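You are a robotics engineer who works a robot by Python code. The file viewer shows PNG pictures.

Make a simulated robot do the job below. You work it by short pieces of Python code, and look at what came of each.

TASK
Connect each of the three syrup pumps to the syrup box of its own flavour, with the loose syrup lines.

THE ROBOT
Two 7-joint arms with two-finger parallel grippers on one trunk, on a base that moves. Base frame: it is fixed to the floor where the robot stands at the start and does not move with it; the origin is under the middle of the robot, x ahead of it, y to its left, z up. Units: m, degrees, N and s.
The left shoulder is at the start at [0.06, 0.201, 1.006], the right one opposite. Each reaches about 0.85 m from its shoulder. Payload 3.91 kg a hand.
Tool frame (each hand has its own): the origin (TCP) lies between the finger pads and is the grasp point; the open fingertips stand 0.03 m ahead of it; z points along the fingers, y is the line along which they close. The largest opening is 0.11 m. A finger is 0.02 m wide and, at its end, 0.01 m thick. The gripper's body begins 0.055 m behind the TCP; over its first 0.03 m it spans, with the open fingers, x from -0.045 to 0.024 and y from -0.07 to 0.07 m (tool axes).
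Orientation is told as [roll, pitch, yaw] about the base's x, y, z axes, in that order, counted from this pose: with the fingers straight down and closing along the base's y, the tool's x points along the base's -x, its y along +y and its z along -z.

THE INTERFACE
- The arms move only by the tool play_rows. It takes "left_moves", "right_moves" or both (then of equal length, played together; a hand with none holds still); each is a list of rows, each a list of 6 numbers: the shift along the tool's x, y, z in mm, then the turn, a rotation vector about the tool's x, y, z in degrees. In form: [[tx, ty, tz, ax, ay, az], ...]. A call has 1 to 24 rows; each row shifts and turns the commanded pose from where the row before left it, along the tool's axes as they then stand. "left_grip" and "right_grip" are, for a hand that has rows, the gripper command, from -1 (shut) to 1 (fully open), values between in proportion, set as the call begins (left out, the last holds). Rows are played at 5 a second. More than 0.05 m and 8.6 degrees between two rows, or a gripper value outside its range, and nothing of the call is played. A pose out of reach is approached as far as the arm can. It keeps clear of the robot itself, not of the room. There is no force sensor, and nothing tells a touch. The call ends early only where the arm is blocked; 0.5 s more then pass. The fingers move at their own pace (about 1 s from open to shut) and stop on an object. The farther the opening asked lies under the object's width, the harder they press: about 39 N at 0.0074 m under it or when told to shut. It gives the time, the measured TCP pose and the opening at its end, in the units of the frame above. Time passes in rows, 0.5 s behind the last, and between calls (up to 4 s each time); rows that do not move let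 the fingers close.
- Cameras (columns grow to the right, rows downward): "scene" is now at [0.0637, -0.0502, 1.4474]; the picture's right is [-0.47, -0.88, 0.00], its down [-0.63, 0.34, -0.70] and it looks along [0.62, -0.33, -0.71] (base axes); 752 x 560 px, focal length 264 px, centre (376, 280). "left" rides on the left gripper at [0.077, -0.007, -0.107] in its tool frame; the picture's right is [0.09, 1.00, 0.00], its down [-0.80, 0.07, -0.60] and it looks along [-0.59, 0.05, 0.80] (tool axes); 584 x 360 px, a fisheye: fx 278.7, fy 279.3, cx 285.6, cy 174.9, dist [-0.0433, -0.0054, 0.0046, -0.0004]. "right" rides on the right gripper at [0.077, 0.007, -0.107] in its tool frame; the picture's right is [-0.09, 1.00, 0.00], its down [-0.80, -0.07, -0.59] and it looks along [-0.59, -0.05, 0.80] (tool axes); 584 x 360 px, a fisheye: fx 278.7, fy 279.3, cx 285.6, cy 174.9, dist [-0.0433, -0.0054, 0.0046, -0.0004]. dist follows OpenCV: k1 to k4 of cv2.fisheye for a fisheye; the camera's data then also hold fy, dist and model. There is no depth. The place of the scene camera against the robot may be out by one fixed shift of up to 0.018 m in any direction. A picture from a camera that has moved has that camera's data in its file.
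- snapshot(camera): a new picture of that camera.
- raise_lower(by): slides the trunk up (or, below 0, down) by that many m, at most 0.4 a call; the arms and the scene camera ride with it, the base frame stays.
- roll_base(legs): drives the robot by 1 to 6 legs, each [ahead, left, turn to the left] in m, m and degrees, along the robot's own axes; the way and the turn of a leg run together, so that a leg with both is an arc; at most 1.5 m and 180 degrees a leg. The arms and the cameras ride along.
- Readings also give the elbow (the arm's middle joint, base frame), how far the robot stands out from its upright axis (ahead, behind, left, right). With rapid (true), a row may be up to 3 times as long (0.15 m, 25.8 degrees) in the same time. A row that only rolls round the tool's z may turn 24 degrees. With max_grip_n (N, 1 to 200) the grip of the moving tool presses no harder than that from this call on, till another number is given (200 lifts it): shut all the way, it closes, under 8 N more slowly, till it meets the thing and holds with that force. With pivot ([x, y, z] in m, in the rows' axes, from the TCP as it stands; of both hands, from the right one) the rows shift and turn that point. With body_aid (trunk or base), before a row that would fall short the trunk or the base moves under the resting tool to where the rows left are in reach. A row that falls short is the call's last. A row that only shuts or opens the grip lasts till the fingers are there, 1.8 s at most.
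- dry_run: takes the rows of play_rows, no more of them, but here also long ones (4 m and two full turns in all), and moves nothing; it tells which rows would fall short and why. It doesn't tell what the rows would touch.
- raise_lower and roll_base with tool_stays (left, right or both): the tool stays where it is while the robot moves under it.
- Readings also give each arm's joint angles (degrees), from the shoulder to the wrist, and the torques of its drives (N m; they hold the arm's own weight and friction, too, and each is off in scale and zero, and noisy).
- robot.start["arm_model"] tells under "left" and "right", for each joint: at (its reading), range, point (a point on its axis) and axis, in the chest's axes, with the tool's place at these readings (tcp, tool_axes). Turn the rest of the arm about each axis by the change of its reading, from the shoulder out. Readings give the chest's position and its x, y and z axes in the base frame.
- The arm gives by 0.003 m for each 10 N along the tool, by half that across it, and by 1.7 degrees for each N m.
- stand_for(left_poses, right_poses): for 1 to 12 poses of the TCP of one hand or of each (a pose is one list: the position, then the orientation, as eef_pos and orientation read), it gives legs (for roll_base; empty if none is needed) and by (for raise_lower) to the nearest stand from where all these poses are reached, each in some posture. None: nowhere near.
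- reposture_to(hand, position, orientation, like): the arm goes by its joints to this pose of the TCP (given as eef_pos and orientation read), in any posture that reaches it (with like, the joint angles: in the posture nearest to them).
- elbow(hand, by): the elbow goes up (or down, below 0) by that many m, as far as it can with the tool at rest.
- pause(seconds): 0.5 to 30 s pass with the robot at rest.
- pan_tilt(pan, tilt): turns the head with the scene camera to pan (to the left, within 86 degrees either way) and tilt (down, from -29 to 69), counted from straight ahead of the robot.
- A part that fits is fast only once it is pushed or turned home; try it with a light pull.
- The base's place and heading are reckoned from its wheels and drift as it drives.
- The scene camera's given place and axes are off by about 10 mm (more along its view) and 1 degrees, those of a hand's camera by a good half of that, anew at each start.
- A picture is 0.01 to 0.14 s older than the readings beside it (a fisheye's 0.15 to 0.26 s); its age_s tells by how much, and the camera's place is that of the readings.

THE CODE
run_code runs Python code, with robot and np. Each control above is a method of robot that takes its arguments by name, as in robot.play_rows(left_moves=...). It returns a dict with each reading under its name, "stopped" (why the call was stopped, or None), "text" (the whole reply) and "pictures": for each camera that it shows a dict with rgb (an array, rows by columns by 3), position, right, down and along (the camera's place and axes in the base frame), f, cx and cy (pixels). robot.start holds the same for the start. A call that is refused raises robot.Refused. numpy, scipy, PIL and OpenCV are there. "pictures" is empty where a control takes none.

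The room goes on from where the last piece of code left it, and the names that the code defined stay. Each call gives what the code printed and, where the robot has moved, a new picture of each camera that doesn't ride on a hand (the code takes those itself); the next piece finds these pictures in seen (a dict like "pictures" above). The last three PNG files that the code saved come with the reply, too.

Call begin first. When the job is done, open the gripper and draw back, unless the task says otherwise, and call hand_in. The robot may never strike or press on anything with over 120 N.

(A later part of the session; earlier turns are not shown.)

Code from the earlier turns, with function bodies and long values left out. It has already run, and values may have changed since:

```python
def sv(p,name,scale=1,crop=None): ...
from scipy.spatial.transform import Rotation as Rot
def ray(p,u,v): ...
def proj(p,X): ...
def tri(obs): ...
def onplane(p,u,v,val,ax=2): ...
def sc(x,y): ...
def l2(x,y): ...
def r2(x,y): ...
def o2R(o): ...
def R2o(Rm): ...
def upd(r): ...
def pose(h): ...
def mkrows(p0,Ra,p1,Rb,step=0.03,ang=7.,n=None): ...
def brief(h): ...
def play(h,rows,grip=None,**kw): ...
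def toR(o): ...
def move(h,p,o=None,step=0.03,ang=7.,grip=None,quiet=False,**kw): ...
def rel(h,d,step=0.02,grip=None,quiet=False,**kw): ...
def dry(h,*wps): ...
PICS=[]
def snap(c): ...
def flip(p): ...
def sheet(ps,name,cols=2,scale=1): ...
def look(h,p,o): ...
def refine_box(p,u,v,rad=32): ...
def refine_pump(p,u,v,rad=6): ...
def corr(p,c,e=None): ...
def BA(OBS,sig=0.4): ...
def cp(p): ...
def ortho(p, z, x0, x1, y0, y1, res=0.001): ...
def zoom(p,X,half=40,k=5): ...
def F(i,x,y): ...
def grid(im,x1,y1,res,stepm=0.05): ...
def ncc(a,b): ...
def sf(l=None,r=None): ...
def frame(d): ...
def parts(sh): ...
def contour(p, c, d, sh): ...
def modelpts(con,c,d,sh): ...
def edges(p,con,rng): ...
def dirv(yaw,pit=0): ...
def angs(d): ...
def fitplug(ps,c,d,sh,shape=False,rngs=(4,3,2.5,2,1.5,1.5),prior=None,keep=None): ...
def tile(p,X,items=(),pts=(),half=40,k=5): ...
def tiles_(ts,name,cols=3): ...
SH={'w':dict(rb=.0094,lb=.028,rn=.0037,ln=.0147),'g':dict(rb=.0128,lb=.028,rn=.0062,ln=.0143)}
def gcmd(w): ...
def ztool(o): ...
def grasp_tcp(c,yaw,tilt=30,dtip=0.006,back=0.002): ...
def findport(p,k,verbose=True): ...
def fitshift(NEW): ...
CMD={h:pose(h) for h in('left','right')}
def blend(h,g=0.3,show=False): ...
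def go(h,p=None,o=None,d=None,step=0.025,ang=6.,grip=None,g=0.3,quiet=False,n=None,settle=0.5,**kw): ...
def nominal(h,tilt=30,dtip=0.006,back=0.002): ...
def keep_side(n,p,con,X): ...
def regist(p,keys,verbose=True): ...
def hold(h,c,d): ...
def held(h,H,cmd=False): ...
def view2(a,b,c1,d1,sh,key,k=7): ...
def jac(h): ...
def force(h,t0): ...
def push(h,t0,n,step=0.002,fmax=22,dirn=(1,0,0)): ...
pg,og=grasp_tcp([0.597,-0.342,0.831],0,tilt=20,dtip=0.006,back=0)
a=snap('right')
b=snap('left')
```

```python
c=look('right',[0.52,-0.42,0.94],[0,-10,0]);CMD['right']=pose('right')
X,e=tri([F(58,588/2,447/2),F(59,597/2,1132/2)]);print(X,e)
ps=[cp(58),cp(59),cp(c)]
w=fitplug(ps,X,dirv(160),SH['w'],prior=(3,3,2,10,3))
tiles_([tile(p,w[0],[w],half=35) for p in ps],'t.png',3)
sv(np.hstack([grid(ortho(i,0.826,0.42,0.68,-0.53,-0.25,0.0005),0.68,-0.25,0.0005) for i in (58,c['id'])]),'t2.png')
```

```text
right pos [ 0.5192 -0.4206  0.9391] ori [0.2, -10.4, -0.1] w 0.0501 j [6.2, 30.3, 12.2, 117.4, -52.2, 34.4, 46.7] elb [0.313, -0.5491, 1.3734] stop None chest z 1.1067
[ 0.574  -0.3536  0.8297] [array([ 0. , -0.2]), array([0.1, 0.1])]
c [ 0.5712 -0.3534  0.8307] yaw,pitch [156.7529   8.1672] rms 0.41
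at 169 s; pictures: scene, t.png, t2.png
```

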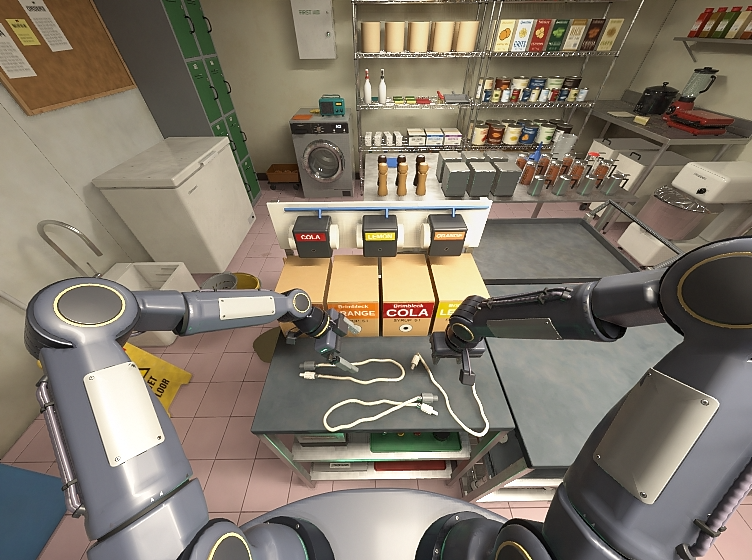

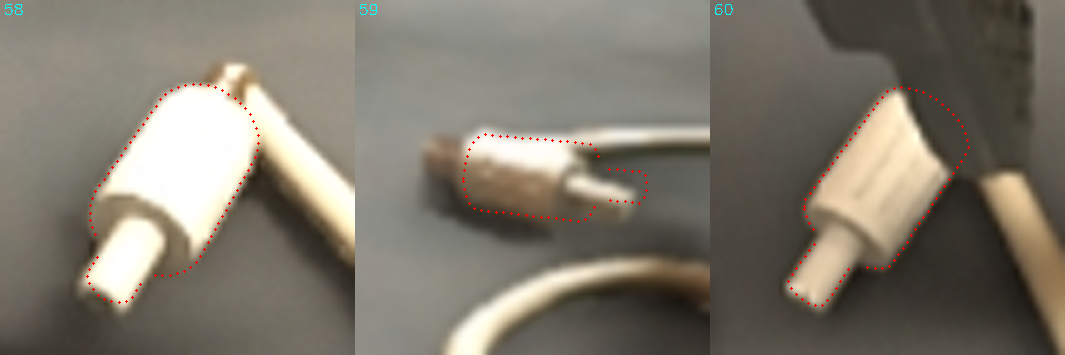

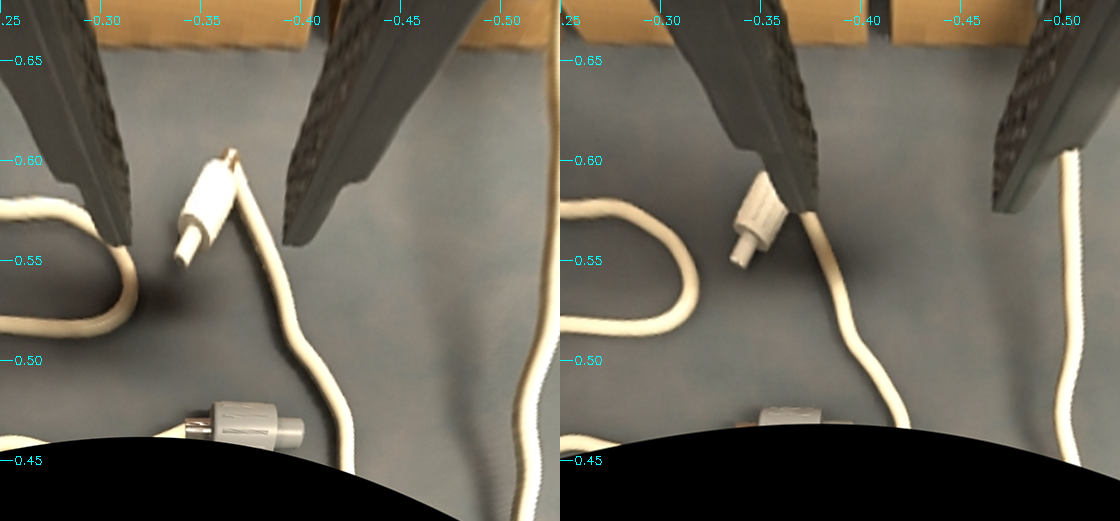

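```python
pg,og=grasp_tcp([0.542,-0.3885,0.8255],17,tilt=8,dtip=0.0025,back=0)
go('right',pg+[0,0,0.04],og,grip=gcmd(0.023))
go('right',pg,og,step=0.008)
a=snap('right')
play('right',[[0]*6]*6,grip=-1,max_grip_n=15);brief('right')
go('right',d=[0.0,-0.005,0.07],step=0.007)
upd(robot.pause(seconds=1.5))
b=snap('right');c=snap('left')
sheet([a,b,c],'r.png',2,1)
```

```text
right pos [ 0.5399 -0.3909  0.8943] ori [0.1, -7.7, 17.1] w 0.0228 j [6.8, 41.4, 14.2, 111.3, -55.4, 34.1, 33.5] elb [0.3679, -0.5419, 1.3365] stop None chest z 1.1067
   meas-cmd mm [ 1.6 -1.3  1.6] deg [-0.11  0.3  -0.1 ]
right pos [ 0.5384 -0.3893  0.8531] ori [0.0, -7.7, 17.1] w 0.0228 j [4.8, 47.4, 8.9, 110.6, -60.9, 28.1, 38.5] elb [0.3917, -0.5281, 1.3158] stop None chest z 1.1067
   meas-cmd mm [0.1 0.3 0.4] deg [-0.01  0.3  -0.1 ]
right pos [ 0.5386 -0.3896  0.8534] ori [0.0, -7.8, 17.2] w 0.0068 j [4.8, 47.3, 8.8, 110.6, -61.0, 28.0, 38.5] elb [0.3917, -0.5281, 1.3158] stop None chest z 1.1067
right pos [ 0.539  -0.3938  0.9221] ori [0.0, -7.8, 17.2] w 0.0068 j [7.9, 37.4, 16.8, 111.5, -51.4, 37.5, 29.7] elb [0.3465, -0.55, 1.3466] stop None chest z 1.1068
   meas-cmd mm [ 0.6  0.7 -0.7] deg [-0.02  0.11 -0.17]
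at 182 s; pictures: scene, r.png
```

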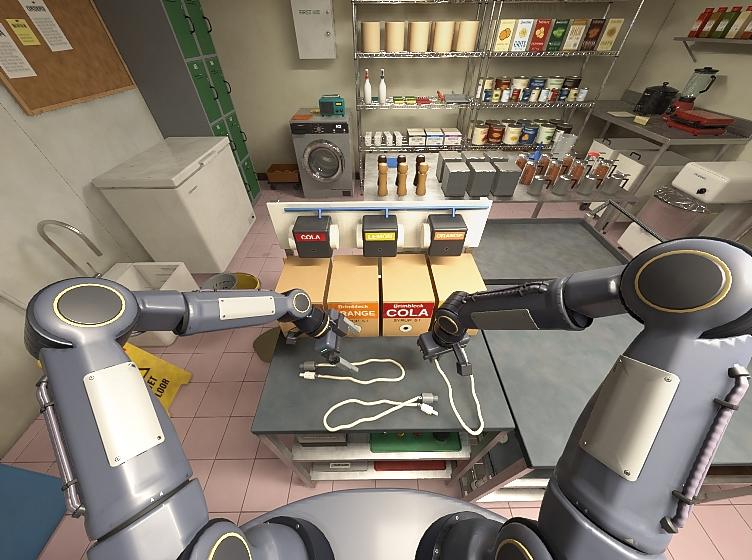

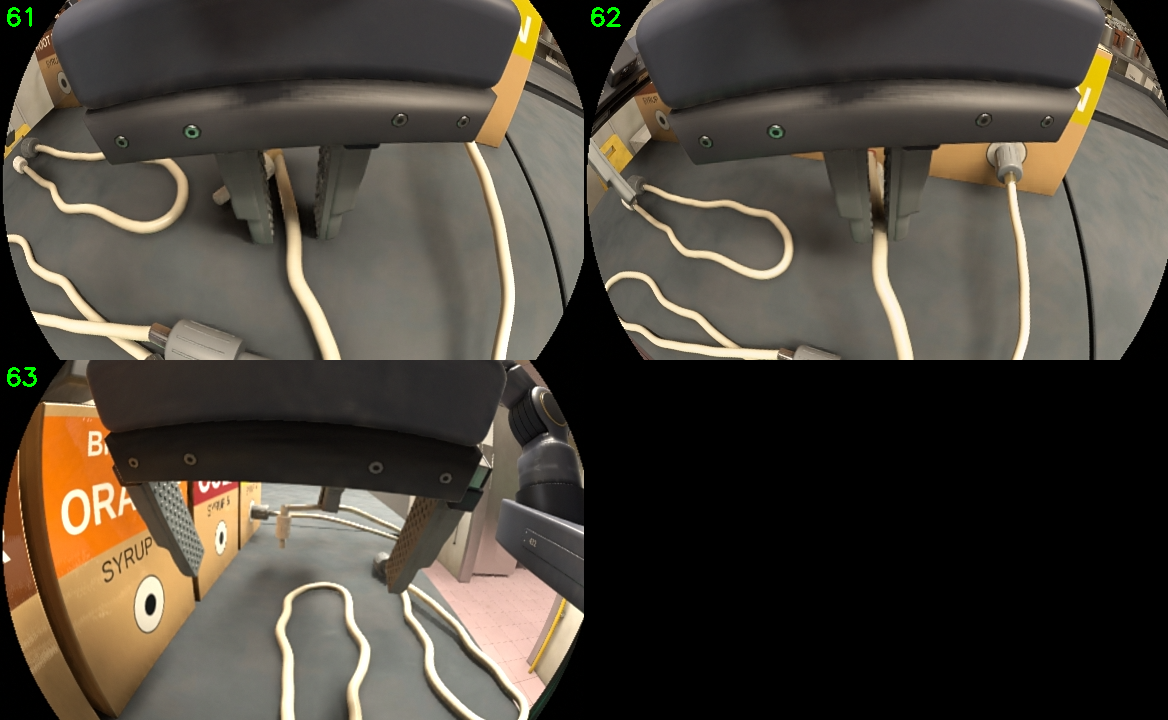

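```python
go('right',[0.583,-0.398,0.921],[0,-8,8],step=0.006,ang=2)
upd(robot.pause(seconds=2))
c=snap('left');b=snap('right')
X=onplane(cp(c),583-283,359-(547-360),-0.385,1);print(X)
tiles_([tile(cp(c),[0.63,-0.39,0.86],half=50,k=6,pts=[[0.64,-0.388,0.8207],[0.64,-0.388,0.89]]),tile(cp(b),[0.63,-0.39,0.86],half=50,k=6)],'t.png',2)
```

```text
right pos [ 0.5831 -0.3989  0.9206] ori [-0.2, -8.0, 8.1] w 0.0068 j [6.5, 41.6, 15.0, 102.0, -48.5, 41.0, 33.3] elb [0.3639, -0.5411, 1.3365] stop None chest z 1.1068
   meas-cmd mm [ 0.1 -0.9 -0.4] deg [ 0.19 -0.   -0.1 ]
[ 0.5972 -0.385   0.8417]
at 190 s; pictures: scene, t.png
```

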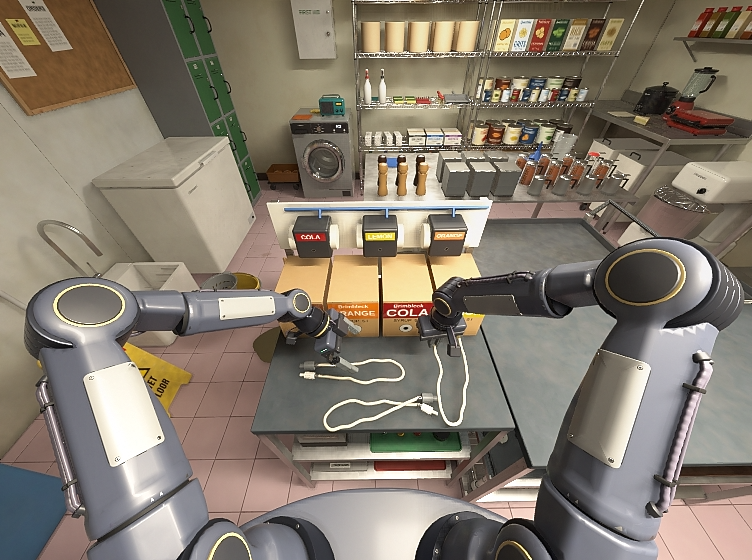

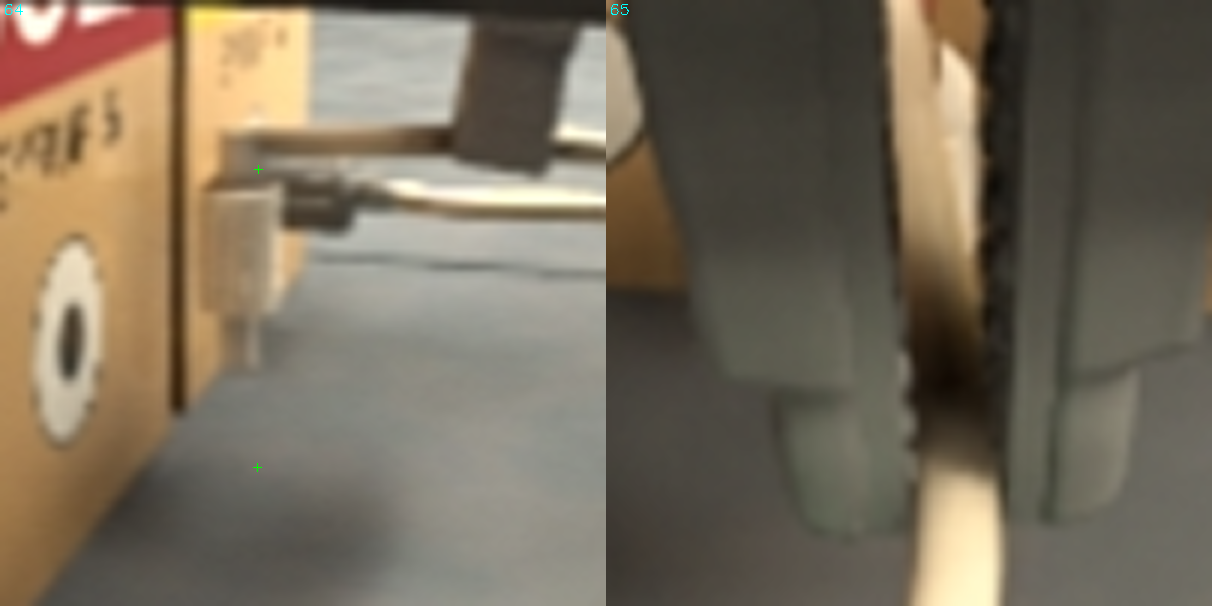

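```python
def path(h,pts,o=None,grip=None,**kw):
    p0,Ra=CMD[h];rows=[]
    for p in pts:
        p=np.array(p,float);rows+=mkrows(p0,Ra,p,Ra,step=0.03);p0=p
    r=play(h,rows,grip,**kw);CMD[h]=(p0,Ra);upd(robot.pause(seconds=0.5));brief(h)
    if r['stopped']: CMD[h]=pose(h);raise RuntimeError('stopped')
p0=CMD['right'][0].copy()
pts=[p0+[0,0,-z] for z in(0.007,0.014,0.019,0.023)]
for th in np.radians(np.arange(8,81,8)):
    pts.append(p0+[-0.052*np.sin(th),-0.004*np.sin(th),max(-0.0245-0.054*(1-np.cos(th)),-0.066)])
path('right',pts)
c=snap('left')
play('right',[[0]*6]*3,grip=gcmd(0.02),max_grip_n=200)
upd(robot.pause(seconds=1.5))
go('right',d=[0,0,0.05],step=0.01)
play('right',[[0]*6],grip=gcmd(0.05))
upd(robot.pause(seconds=1.0))
a=snap('right');b=snap('left')
sheet([c,b,a],'r.png',2,1)
```

```text
right pos [ 0.5308 -0.4018  0.854 ] ori [-0.2, -8.0, 8.1] w 0.0068 j [2.8, 45.8, 5.0, 112.7, -61.5, 25.9, 48.1] elb [0.3874, -0.5226, 1.3226] stop None chest z 1.107
right pos [ 0.5318 -0.4033  0.9052] ori [-0.2, -7.9, 8.1] w 0.0197 j [5.4, 38.1, 11.8, 113.3, -53.7, 33.7, 40.8] elb [0.3521, -0.5398, 1.3463] stop None chest z 1.105
   meas-cmd mm [-0.  -1.1  0.3] deg [ 0.13  0.1  -0.07]
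at 201 s; pictures: scene, r.png
```

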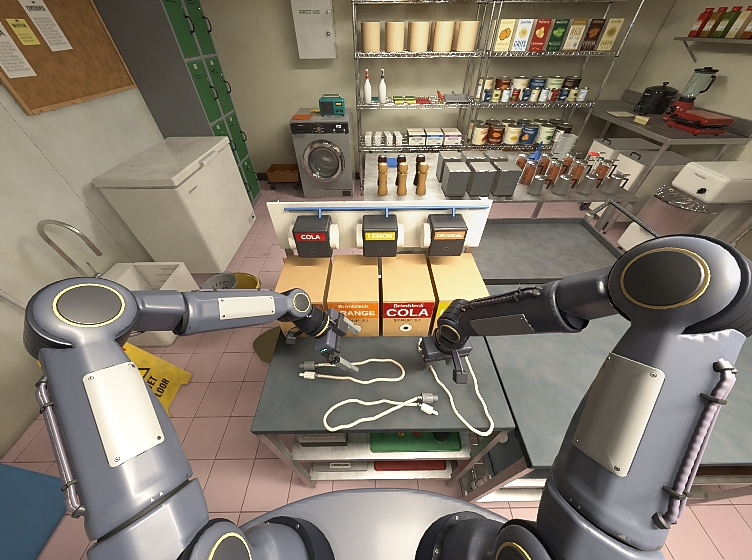

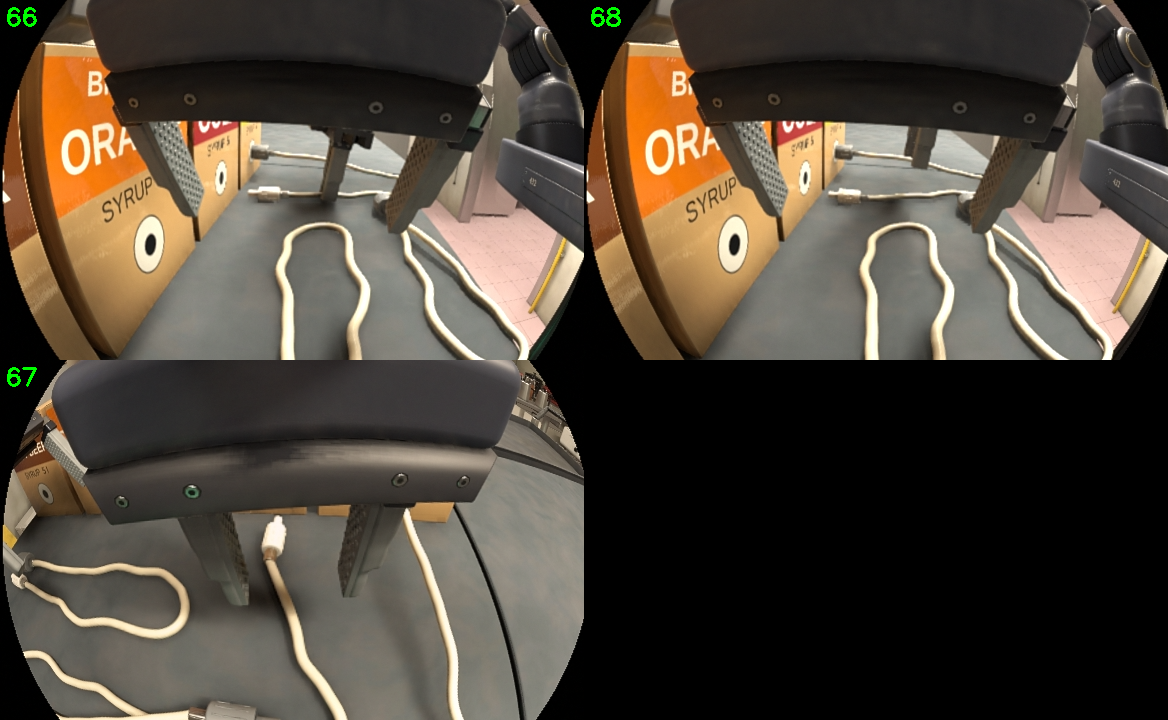

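```python
go('left',[0.50,0.05,1.0],[0,-25,-50],quiet=True)
go('right',[0.50,-0.38,0.96],[0,-10,-30],quiet=True)
a=snap('right')
dry('right',([0.47,-0.36,0.94],[0,-30,-85]),([0.47,-0.35,0.855],[0,-30,-85]))
go('right',[0.47,-0.33,0.95],[0,-20,-80])
b=snap('right')
sheet([a,b],'r.png',1,2)
```

```text
every row is in reach
right pos [ 0.4703 -0.3311  0.9498] ori [0.5, -20.3, -80.5] w 0.0497 j [-33.8, 40.7, -6.2, 113.5, -42.7, 52.3, 143.0] elb [0.3268, -0.4034, 1.3917] stop None chest z 1.106
   meas-cmd mm [ 0.3 -1.1 -0.2] deg [-0.33 -0.3   0.47]
at 210 s; pictures: scene, r.png
```

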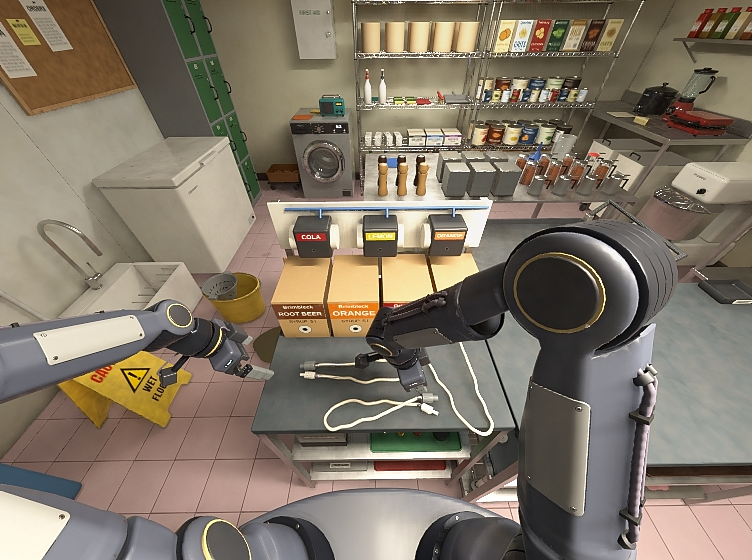

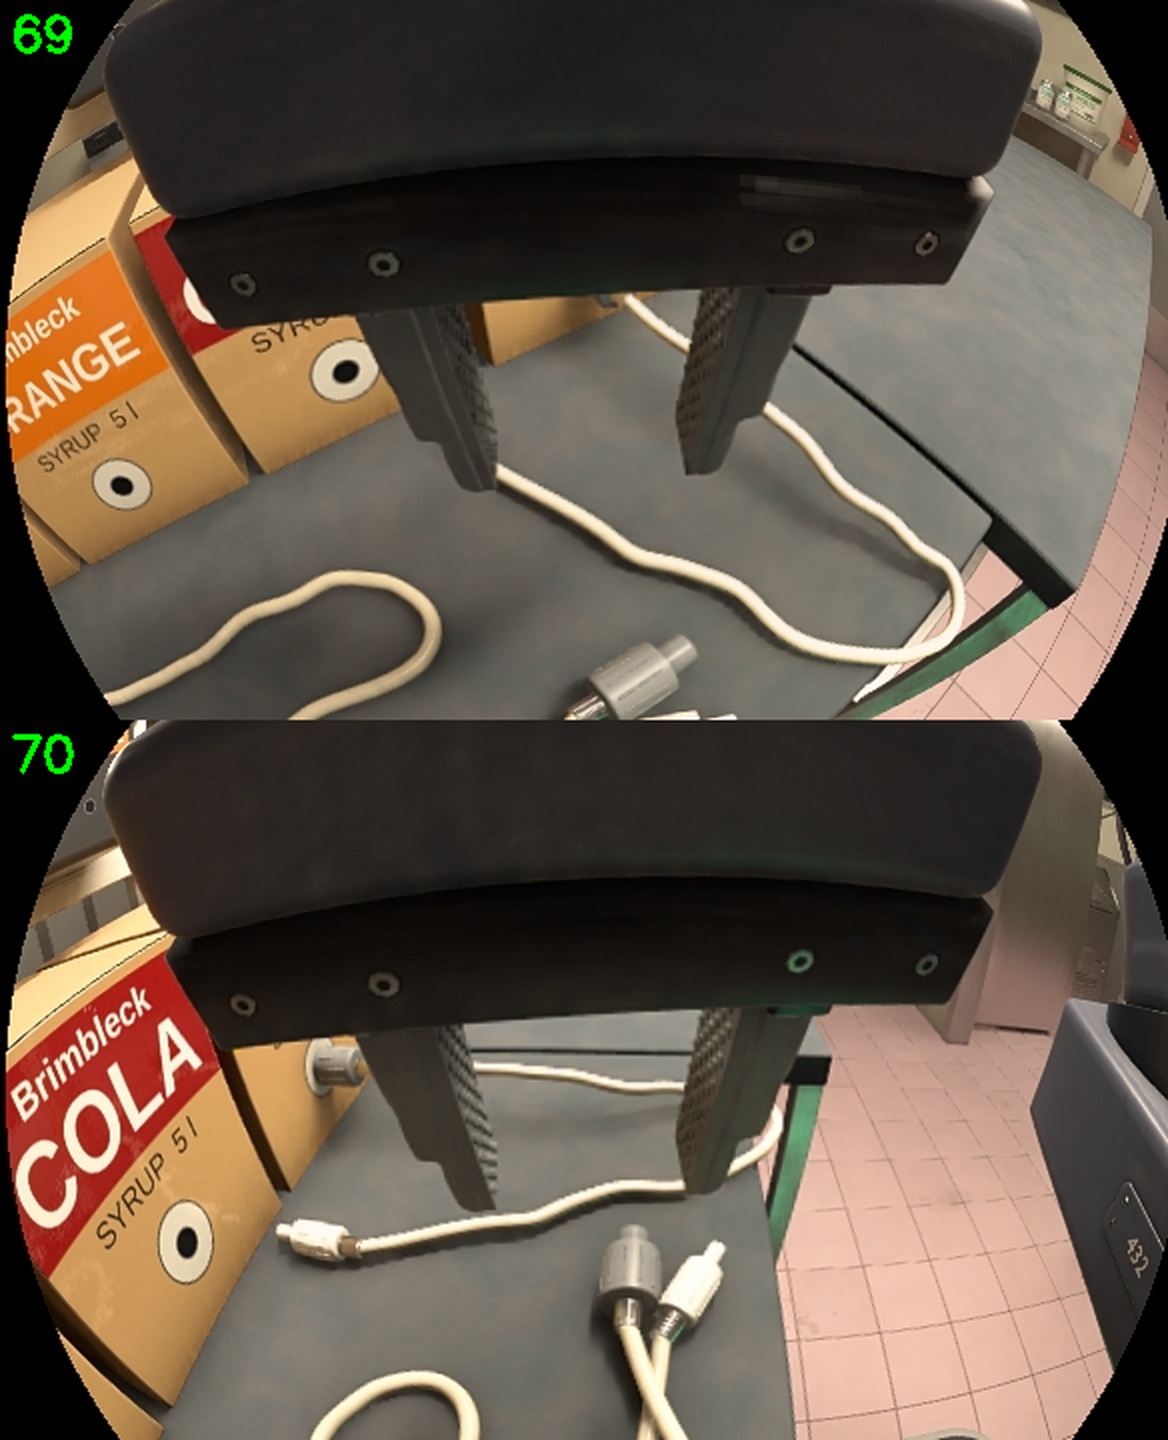

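```python
go('right',[0.455,-0.39,0.95],[0,-5,-85])
c=snap('right')
ps=[cp(a),cp(b),cp(c)]
X=onplane(cp(b),583-631/2,359-(1272-720)/2,0.8335);print(X)
gC=fitplug(ps,X,dirv(-82),SH['g'],prior=(3,3,.5,10,1))
X=onplane(cp(b),583-692/2,359-(1290-720)/2,0.830);print(X)
wC=fitplug(ps[1:],X,dirv(-112),SH['w'],prior=(3,3,.5,10,1))
tiles_([tile(p,(gC[0]+wC[0])/2,[gC,wC],half=40) for p in ps],'t.png',3)
sv(np.hstack([grid(ortho(i['id'],0.831,0.37,0.55,-0.48,-0.25,0.0004),0.55,-0.25,0.0004) for i in (b,c)]),'t2.png')
```

```text
right pos [ 0.4553 -0.3896  0.9505] ori [0.1, -5.3, -84.9] w 0.0497 j [-17.5, 28.6, -4.8, 121.9, -35.7, 40.8, 127.7] elb [0.2986, -0.4871, 1.4025] stop None chest z 1.106
   meas-cmd mm [0.3 0.4 0.5] deg [-0.11 -0.3  -0.1 ]
[ 0.4637 -0.3745  0.8335]
c [ 0.4634 -0.3732  0.8287] yaw,pitch [-83.4288   0.2912] rms 0.77 
[ 0.4373 -0.3679  0.83  ]
c [ 0.4387 -0.3657  0.8308] yaw,pitch [-118.22      4.0447] rms 0.56
at 211 s; pictures: scene, t.png, t2.png
```

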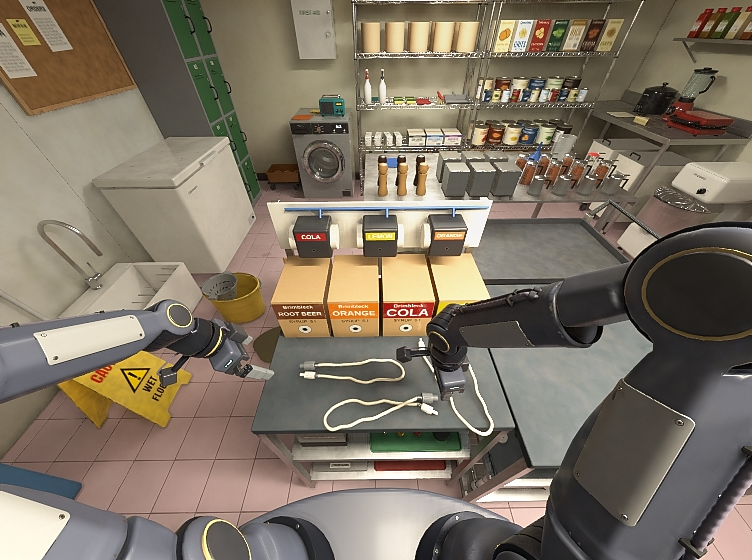

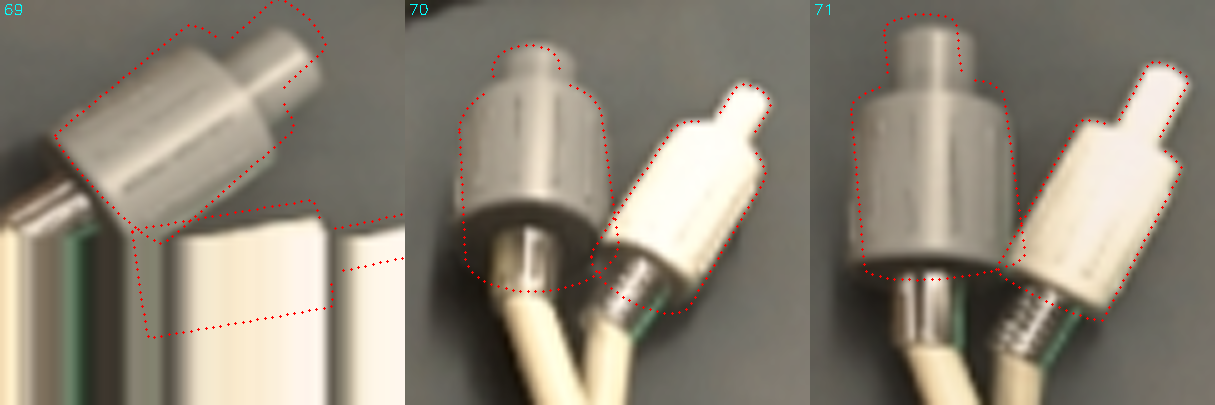

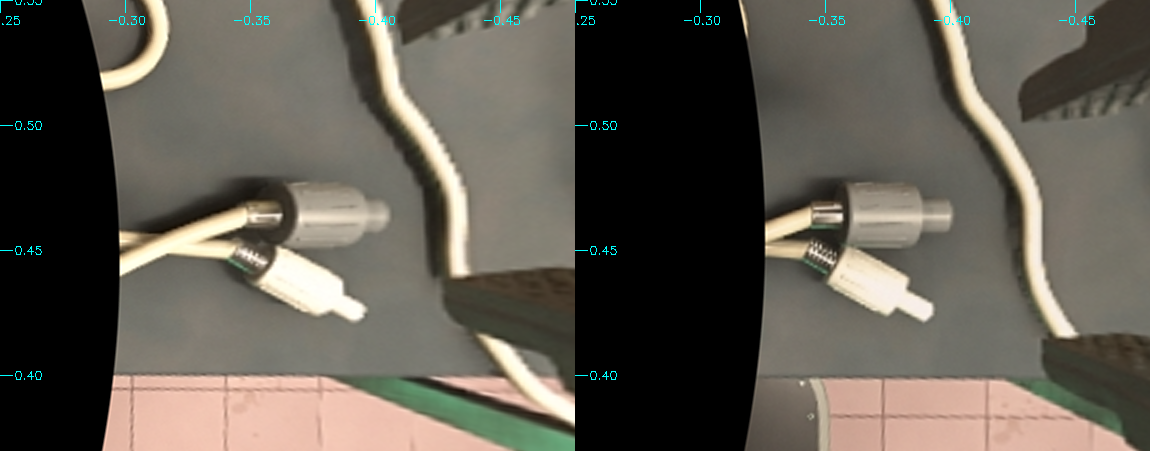

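```python
pg,og=grasp_tcp([0.464,-0.3715,0.8332],-90)
dry('right',(pg+[0,-0.028,0.04],og),(pg+[0,-0.028,0],og),(pg,og))
go('right',pg+[0,-0.028,0.04],og,grip=gcmd(0.032))
a=snap('right')
go('right',pg+[0,-0.028,0.0],og,step=0.008)
b=snap('right')
sheet([a,b],'r.png',1,2)
```

```text
every row is in reach
right pos [ 0.4636 -0.3854  0.8936] ori [0.0, -30.1, -90.0] w 0.032 j [-33.1, 50.8, -13.6, 114.4, -48.3, 49.9, 155.7] elb [0.3614, -0.3666, 1.355] stop None chest z 1.1058
   meas-cmd mm [-0.4  0.1 -0.4] deg [ 0.  -0.1 -0. ]
right pos [ 0.4632 -0.3846  0.8545] ori [0.0, -30.2, -90.0] w 0.032 j [-32.7, 57.8, -15.3, 113.2, -50.4, 44.4, 159.5] elb [0.3853, -0.3482, 1.3273] stop None chest z 1.1058
   meas-cmd mm [-0.8  0.9  0.5] deg [-0.  -0.2 -0. ]
at 215 s; pictures: scene, r.png
```

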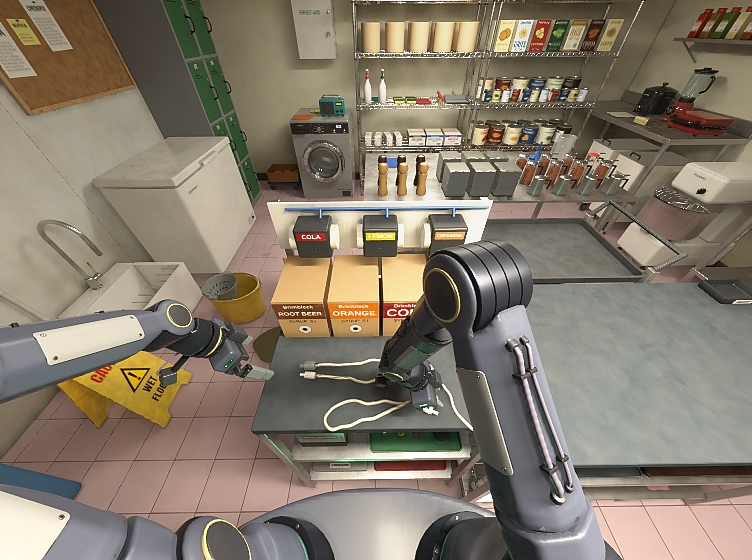

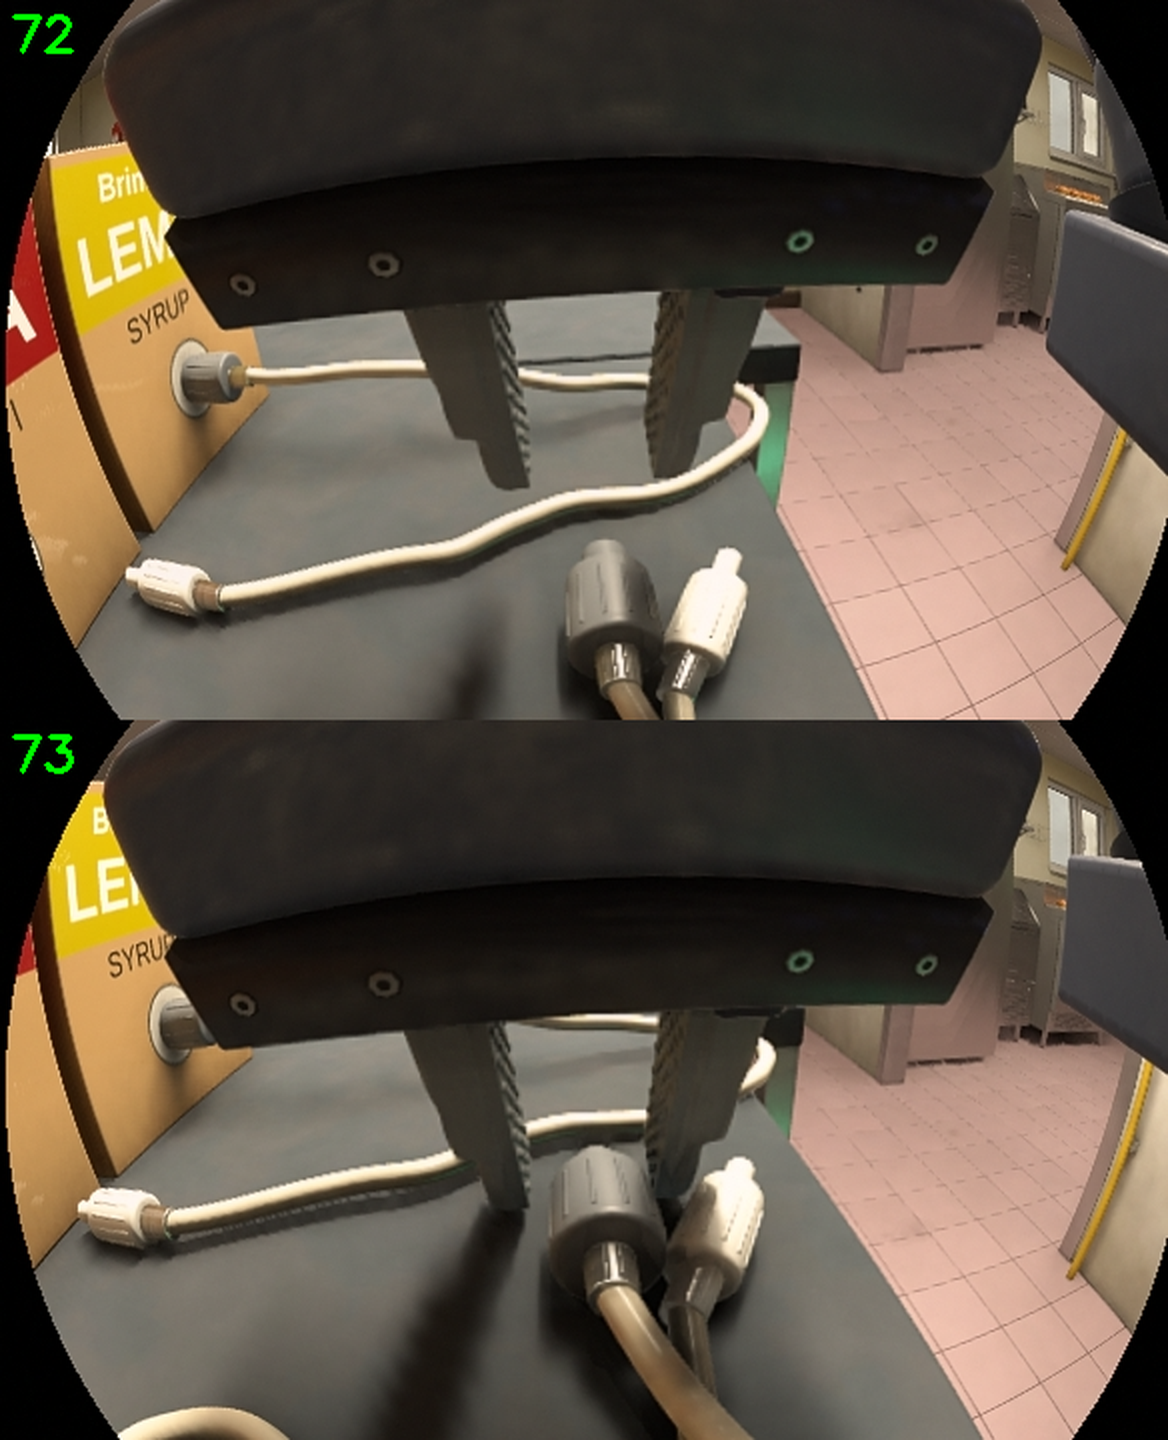

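```python
go('right',d=[-0.0015,0,0],g=None,quiet=True)
go('right',d=[0,0.027,0],step=0.003)
upd(robot.pause(seconds=1))
b=snap('right')
sheet([b],'r.png',1,2)
c0,d0=nominal('right');print(c0)
tiles_([tile(cp(b),c0,[(c0,d0,SH['g'])],half=50,k=6),tile(cp(30),nominal('right')[0]*0+[0.583,-0.375,0.8335],half=50,k=6)],'t.png',2)
```

```text
right pos [ 0.4613 -0.357   0.8545] ori [0.0, -30.2, -89.9] w 0.032 j [-35.0, 59.4, -13.2, 110.8, -47.5, 46.9, 160.0] elb [0.3814, -0.3351, 1.3252] stop None chest z 1.1058
   meas-cmd mm [-1.   1.2  0.4] deg [-0.05 -0.14 -0.09]
[ 0.4613 -0.3711  0.8338]
at 220 s; pictures: scene, r.png, t.png
```

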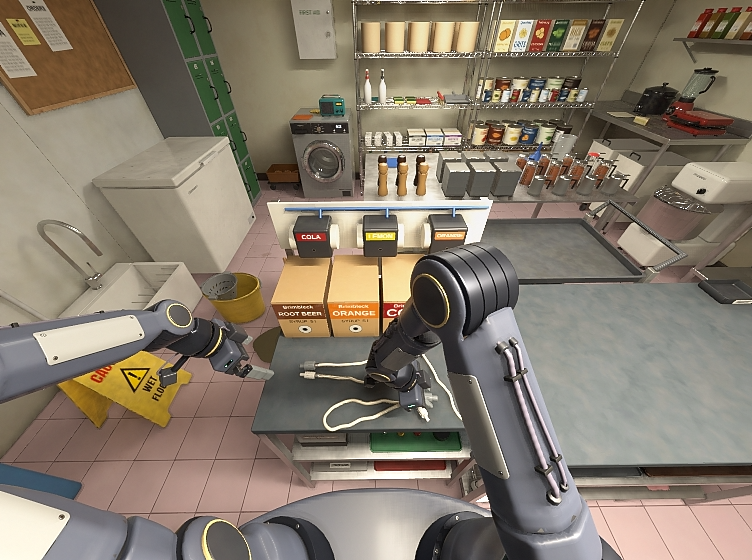

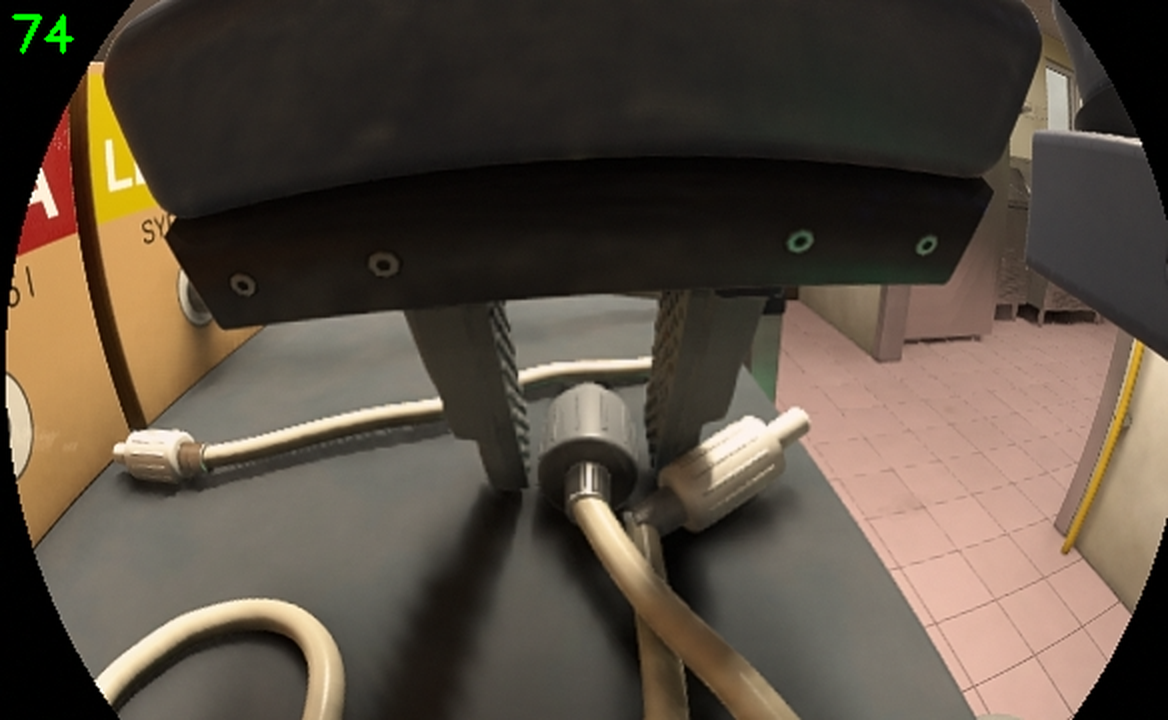

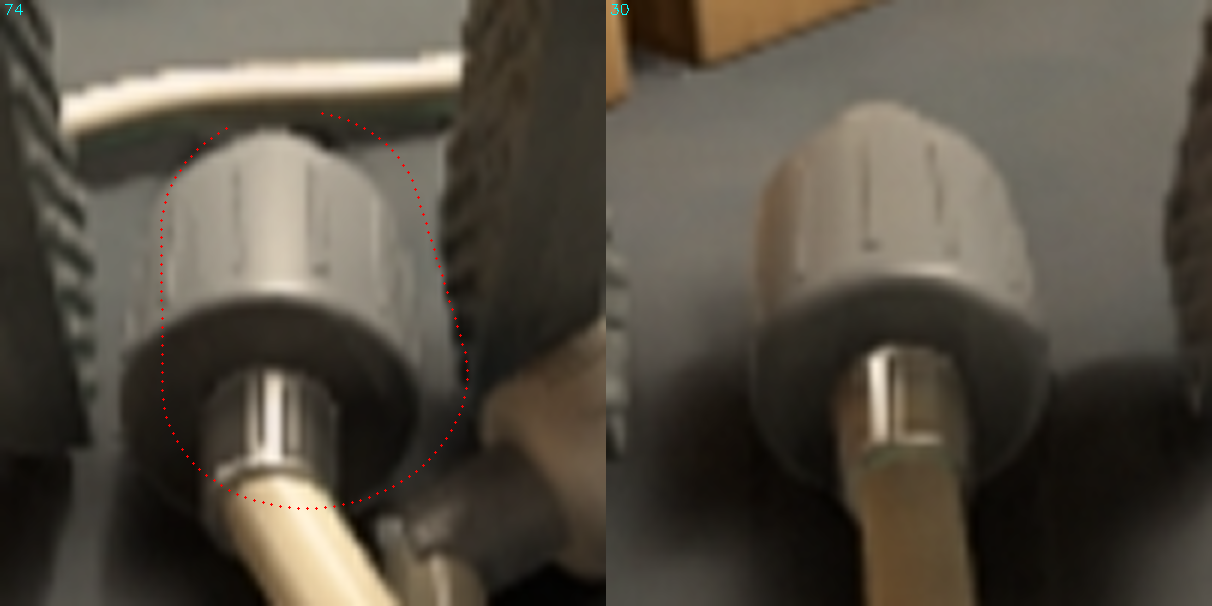

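```python
for p in PICS[28:]:
    if p['cam']=='right':
        M=np.stack([p['right'],p['down'],p['along']],1)
        print(p['id'],(p['R'].T@(p['position']-p['tcp'])*1000).round(1),(p['R'].T@M[:,2]).round(3))
```

```text
28 [  75.9    7.2 -105.8] [-0.594 -0.053  0.802]
30 [  76.6    7.3 -106.4] [-0.592 -0.053  0.804]
32 [  76.5    8.4 -106.5] [-0.591 -0.054  0.805]
33 [  77.9    8.7 -106.4] [-0.594 -0.05   0.803]
34 [  77.9    8.7 -106.4] [-0.594 -0.05   0.803]
37 [  76.9    7.3 -105.4] [-0.592 -0.05   0.804]
38 [  76.2    5.6 -106.8] [-0.593 -0.052  0.803]
41 [  76.2    5.6 -106.8] [-0.593 -0.052  0.803]
43 [  78.6    5.7 -107.6] [-0.592 -0.05   0.804]
45 [  76.1    7.2 -106.7] [-0.592 -0.054  0.804]
47 [  76.7    7.3 -107. ] [-0.589 -0.053  0.806]
51 [  77.6    6.8 -106.4] [-0.595 -0.053  0.802]
53 [  76.3    6.5 -107.4] [-0.592 -0.054  0.804]
54 [  77.6    5.1 -108.1] [-0.592 -0.053  0.804]
55 [  75.9    6.5 -108.6] [-0.591 -0.052  0.805]
56 [  76.2    6.6 -105.8] [-0.593 -0.051  0.804]
58 [  76.9    5.2 -107.9] [-0.591 -0.055  0.805]
60 [  75.8    7.  -108. ] [-0.592 -0.055  0.804]
61 [  77.     5.2 -106.6] [-0.594 -0.053  0.803]
62 [  78.3    6.3 -107.3] [-0.592 -0.053  0.805]
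65 [  76.9    5.2 -107. ] [-0.594 -0.051  0.803]
67 [  78.9    7.3 -107.7] [-0.593 -0.05   0.804]
69 [  76.8    6.1 -106.7] [-0.593 -0.054  0.803]
70 [  76.8    8.3 -107.1] [-0.592 -0.053  0.804]
71 [  78.2    7.1 -107. ] [-0.592 -0.054  0.804]
72 [  76.7    7.6 -107.7] [-0.593 -0.05   0.804]
73 [  76.8    7.3 -107.3] [-0.591 -0.052  0.805]
74 [  76.7    8.4 -108.2] [-0.591 -0.053  0.805]
at 220 s; pictures: none, as the robot has not moved
```

```python
MOUNT={}
for h in('left','right'):
    ps=[p for p in PICS[2:] if p['cam']==h]
    t=np.mean([p['R'].T@(p['position']-p['tcp']) for p in ps],0)
    Rm=Rot.from_matrix([p['R'].T@np.stack([p['right'],p['down'],p['along']],1) for p in ps]).mean().as_matrix()
    MOUNT[h]=(t,Rm);print(h,t*1000)
def snap(c):
    p=robot.snapshot(camera=c)['pictures'][c]
    if c!='scene':
        tp,Rt=pose(c);t,Rm=MOUNT[c];M=np.stack([p['right'],p['down'],p['along']],1)
        Rf=Rot.from_matrix([Rt,M@Rm.T]).mean().as_matrix();tf=0.5*(tp+p['position']-Rf@t)
        p=dict(p);p['tcp'],p['R']=tf,Rf;p['position']=tf+Rf@t;p['right'],p['down'],p['along']=(Rf@Rm).T
    p['cam']=c;p['id']=len(PICS);PICS.append(p);return p
go('right',d=[0.001,0.0035,-0.0005],step=0.002)
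play('right',[[0]*6]*2,grip=-1,max_grip_n=200);brief('right')
a=snap('right')
go('right',d=[0,0,0.045],step=0.006)
upd(robot.pause(seconds=2))
b=snap('right')
go('left',[0.50,-0.05,1.0],[0,-20,-75],quiet=True);c=snap('left')
sheet([a,b,c],'r.png',2,1)
```

```text
left [  77.1402   -6.6103 -107.4961]
right [  76.9686    6.6919 -106.9424]
right pos [ 0.4633 -0.3538  0.8546] ori [0.0, -30.2, -89.9] w 0.032 j [-35.2, 59.8, -12.9, 110.3, -47.1, 47.2, 160.1] elb [0.3832, -0.3332, 1.323] stop None chest z 1.1058
   meas-cmd mm [0.3 0.6 0.9] deg [-0.04 -0.1  -0.06]
right pos [ 0.4632 -0.3539  0.8551] ori [-0.1, -30.2, -89.9] w 0.0231 j [-35.2, 59.7, -12.9, 110.4, -47.0, 47.4, 160.0] elb [0.3824, -0.3307, 1.322] stop None chest z 1.1058
right pos [ 0.4638 -0.3526  0.8992] ori [-0.2, -30.1, -89.8] w 0.0231 j [-35.4, 52.2, -10.9, 111.4, -45.3, 53.5, 156.4] elb [0.3597, -0.359, 1.3535] stop None chest z 1.1055
   meas-cmd mm [0.7 1.6 0.2] deg [ 0.13  0.03 -0.13]
at 229 s; pictures: scene, r.png
```

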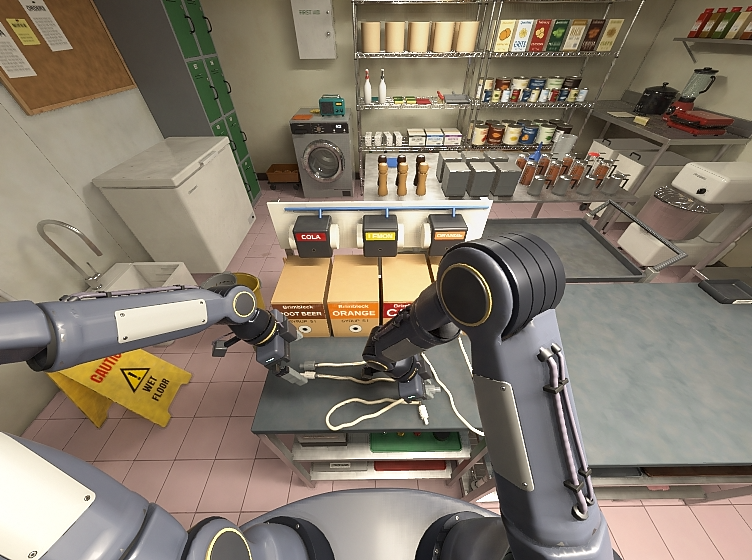

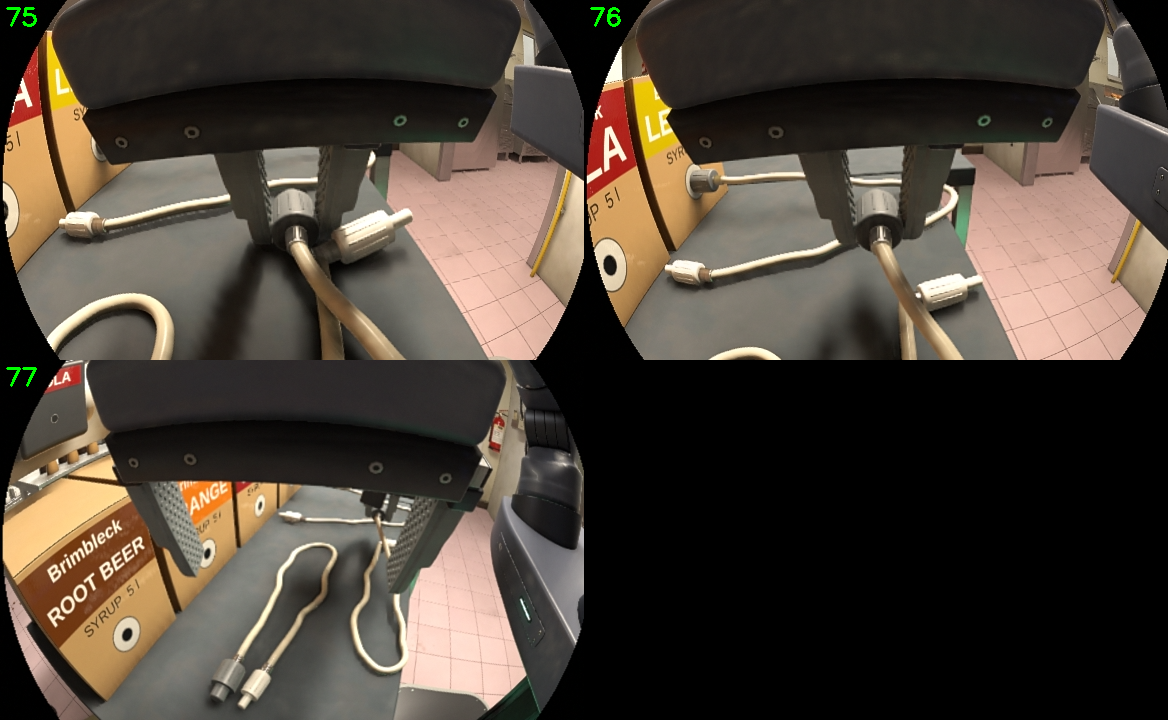

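```python
go('right',[0.51,-0.345,0.98],[0,-30,-50],step=0.008,ang=3)
upd(robot.pause(seconds=1))
a=snap('left');s1=snap('scene')
go('right',[0.575,-0.331,0.93],[0,-30,0],step=0.008,ang=3)
upd(robot.pause(seconds=1.5))
b=snap('left');c=snap('right')
sheet([a,b,c],'r.png',2,1)
```

```text
right pos [ 0.5101 -0.3458  0.9801] ori [0.0, -29.9, -50.5] w 0.0231 j [-36.3, 36.8, -7.9, 116.2, -60.0, 50.7, 126.1] elb [0.3082, -0.4158, 1.4014] stop None chest z 1.1055
   meas-cmd mm [ 0.1 -0.8  0.1] deg [0.25 0.1  0.43]
right pos [ 0.5742 -0.3309  0.9317] ori [0.0, -29.7, 0.0] w 0.0232 j [-25.3, 41.2, -11.2, 116.6, -94.6, 19.0, 104.0] elb [0.3452, -0.4304, 1.374] stop None chest z 1.1055
   meas-cmd mm [-0.8  0.1  1.7] deg [0.  0.3 0. ]
at 240 s; pictures: scene, r.png
```

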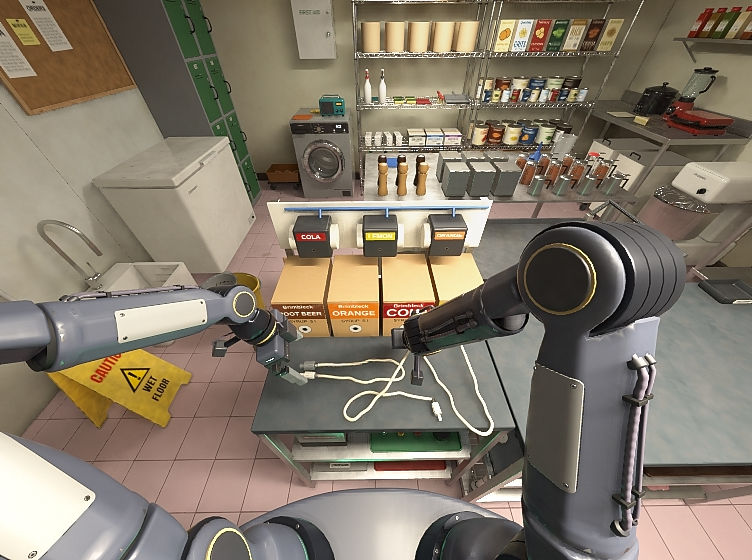

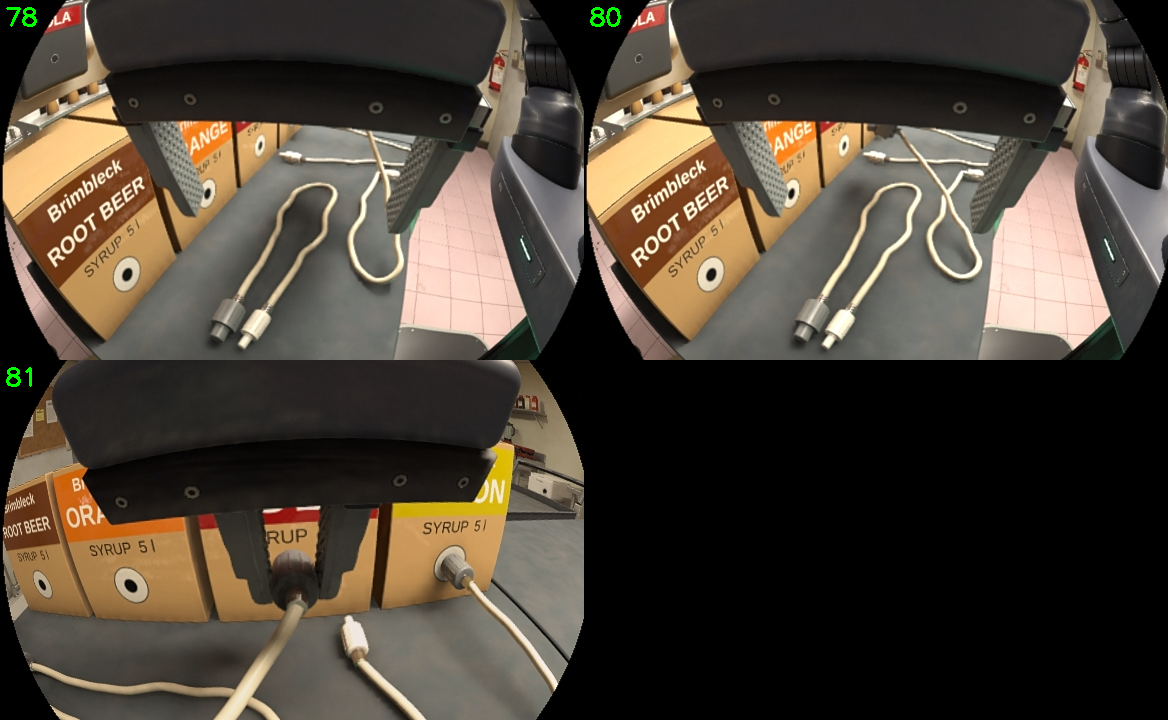

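```python
go('left',[0.45,0.08,1.05],[0,-30,-80],quiet=True)
go('right',[0.57,-0.31,1.13],[0,-30,0],step=0.008,ang=3)
upd(robot.pause(seconds=1.5))
a=snap('left');s1=snap('scene')
sheet([a],'r.png',1,2)
sv(s1,'s.png',4,(280,280,520,450))
```

```text
right pos [ 0.5724 -0.3108  1.13  ] ori [0.0, -29.7, 0.0] w 0.0231 j [-23.0, 19.0, 7.7, 104.1, -46.9, 48.4, 54.3] elb [0.2452, -0.5025, 1.4192] stop None chest z 1.1055
   meas-cmd mm [ 2.4 -0.8  0. ] deg [0.  0.3 0. ]
at 252 s; pictures: scene, r.png, s.png
```

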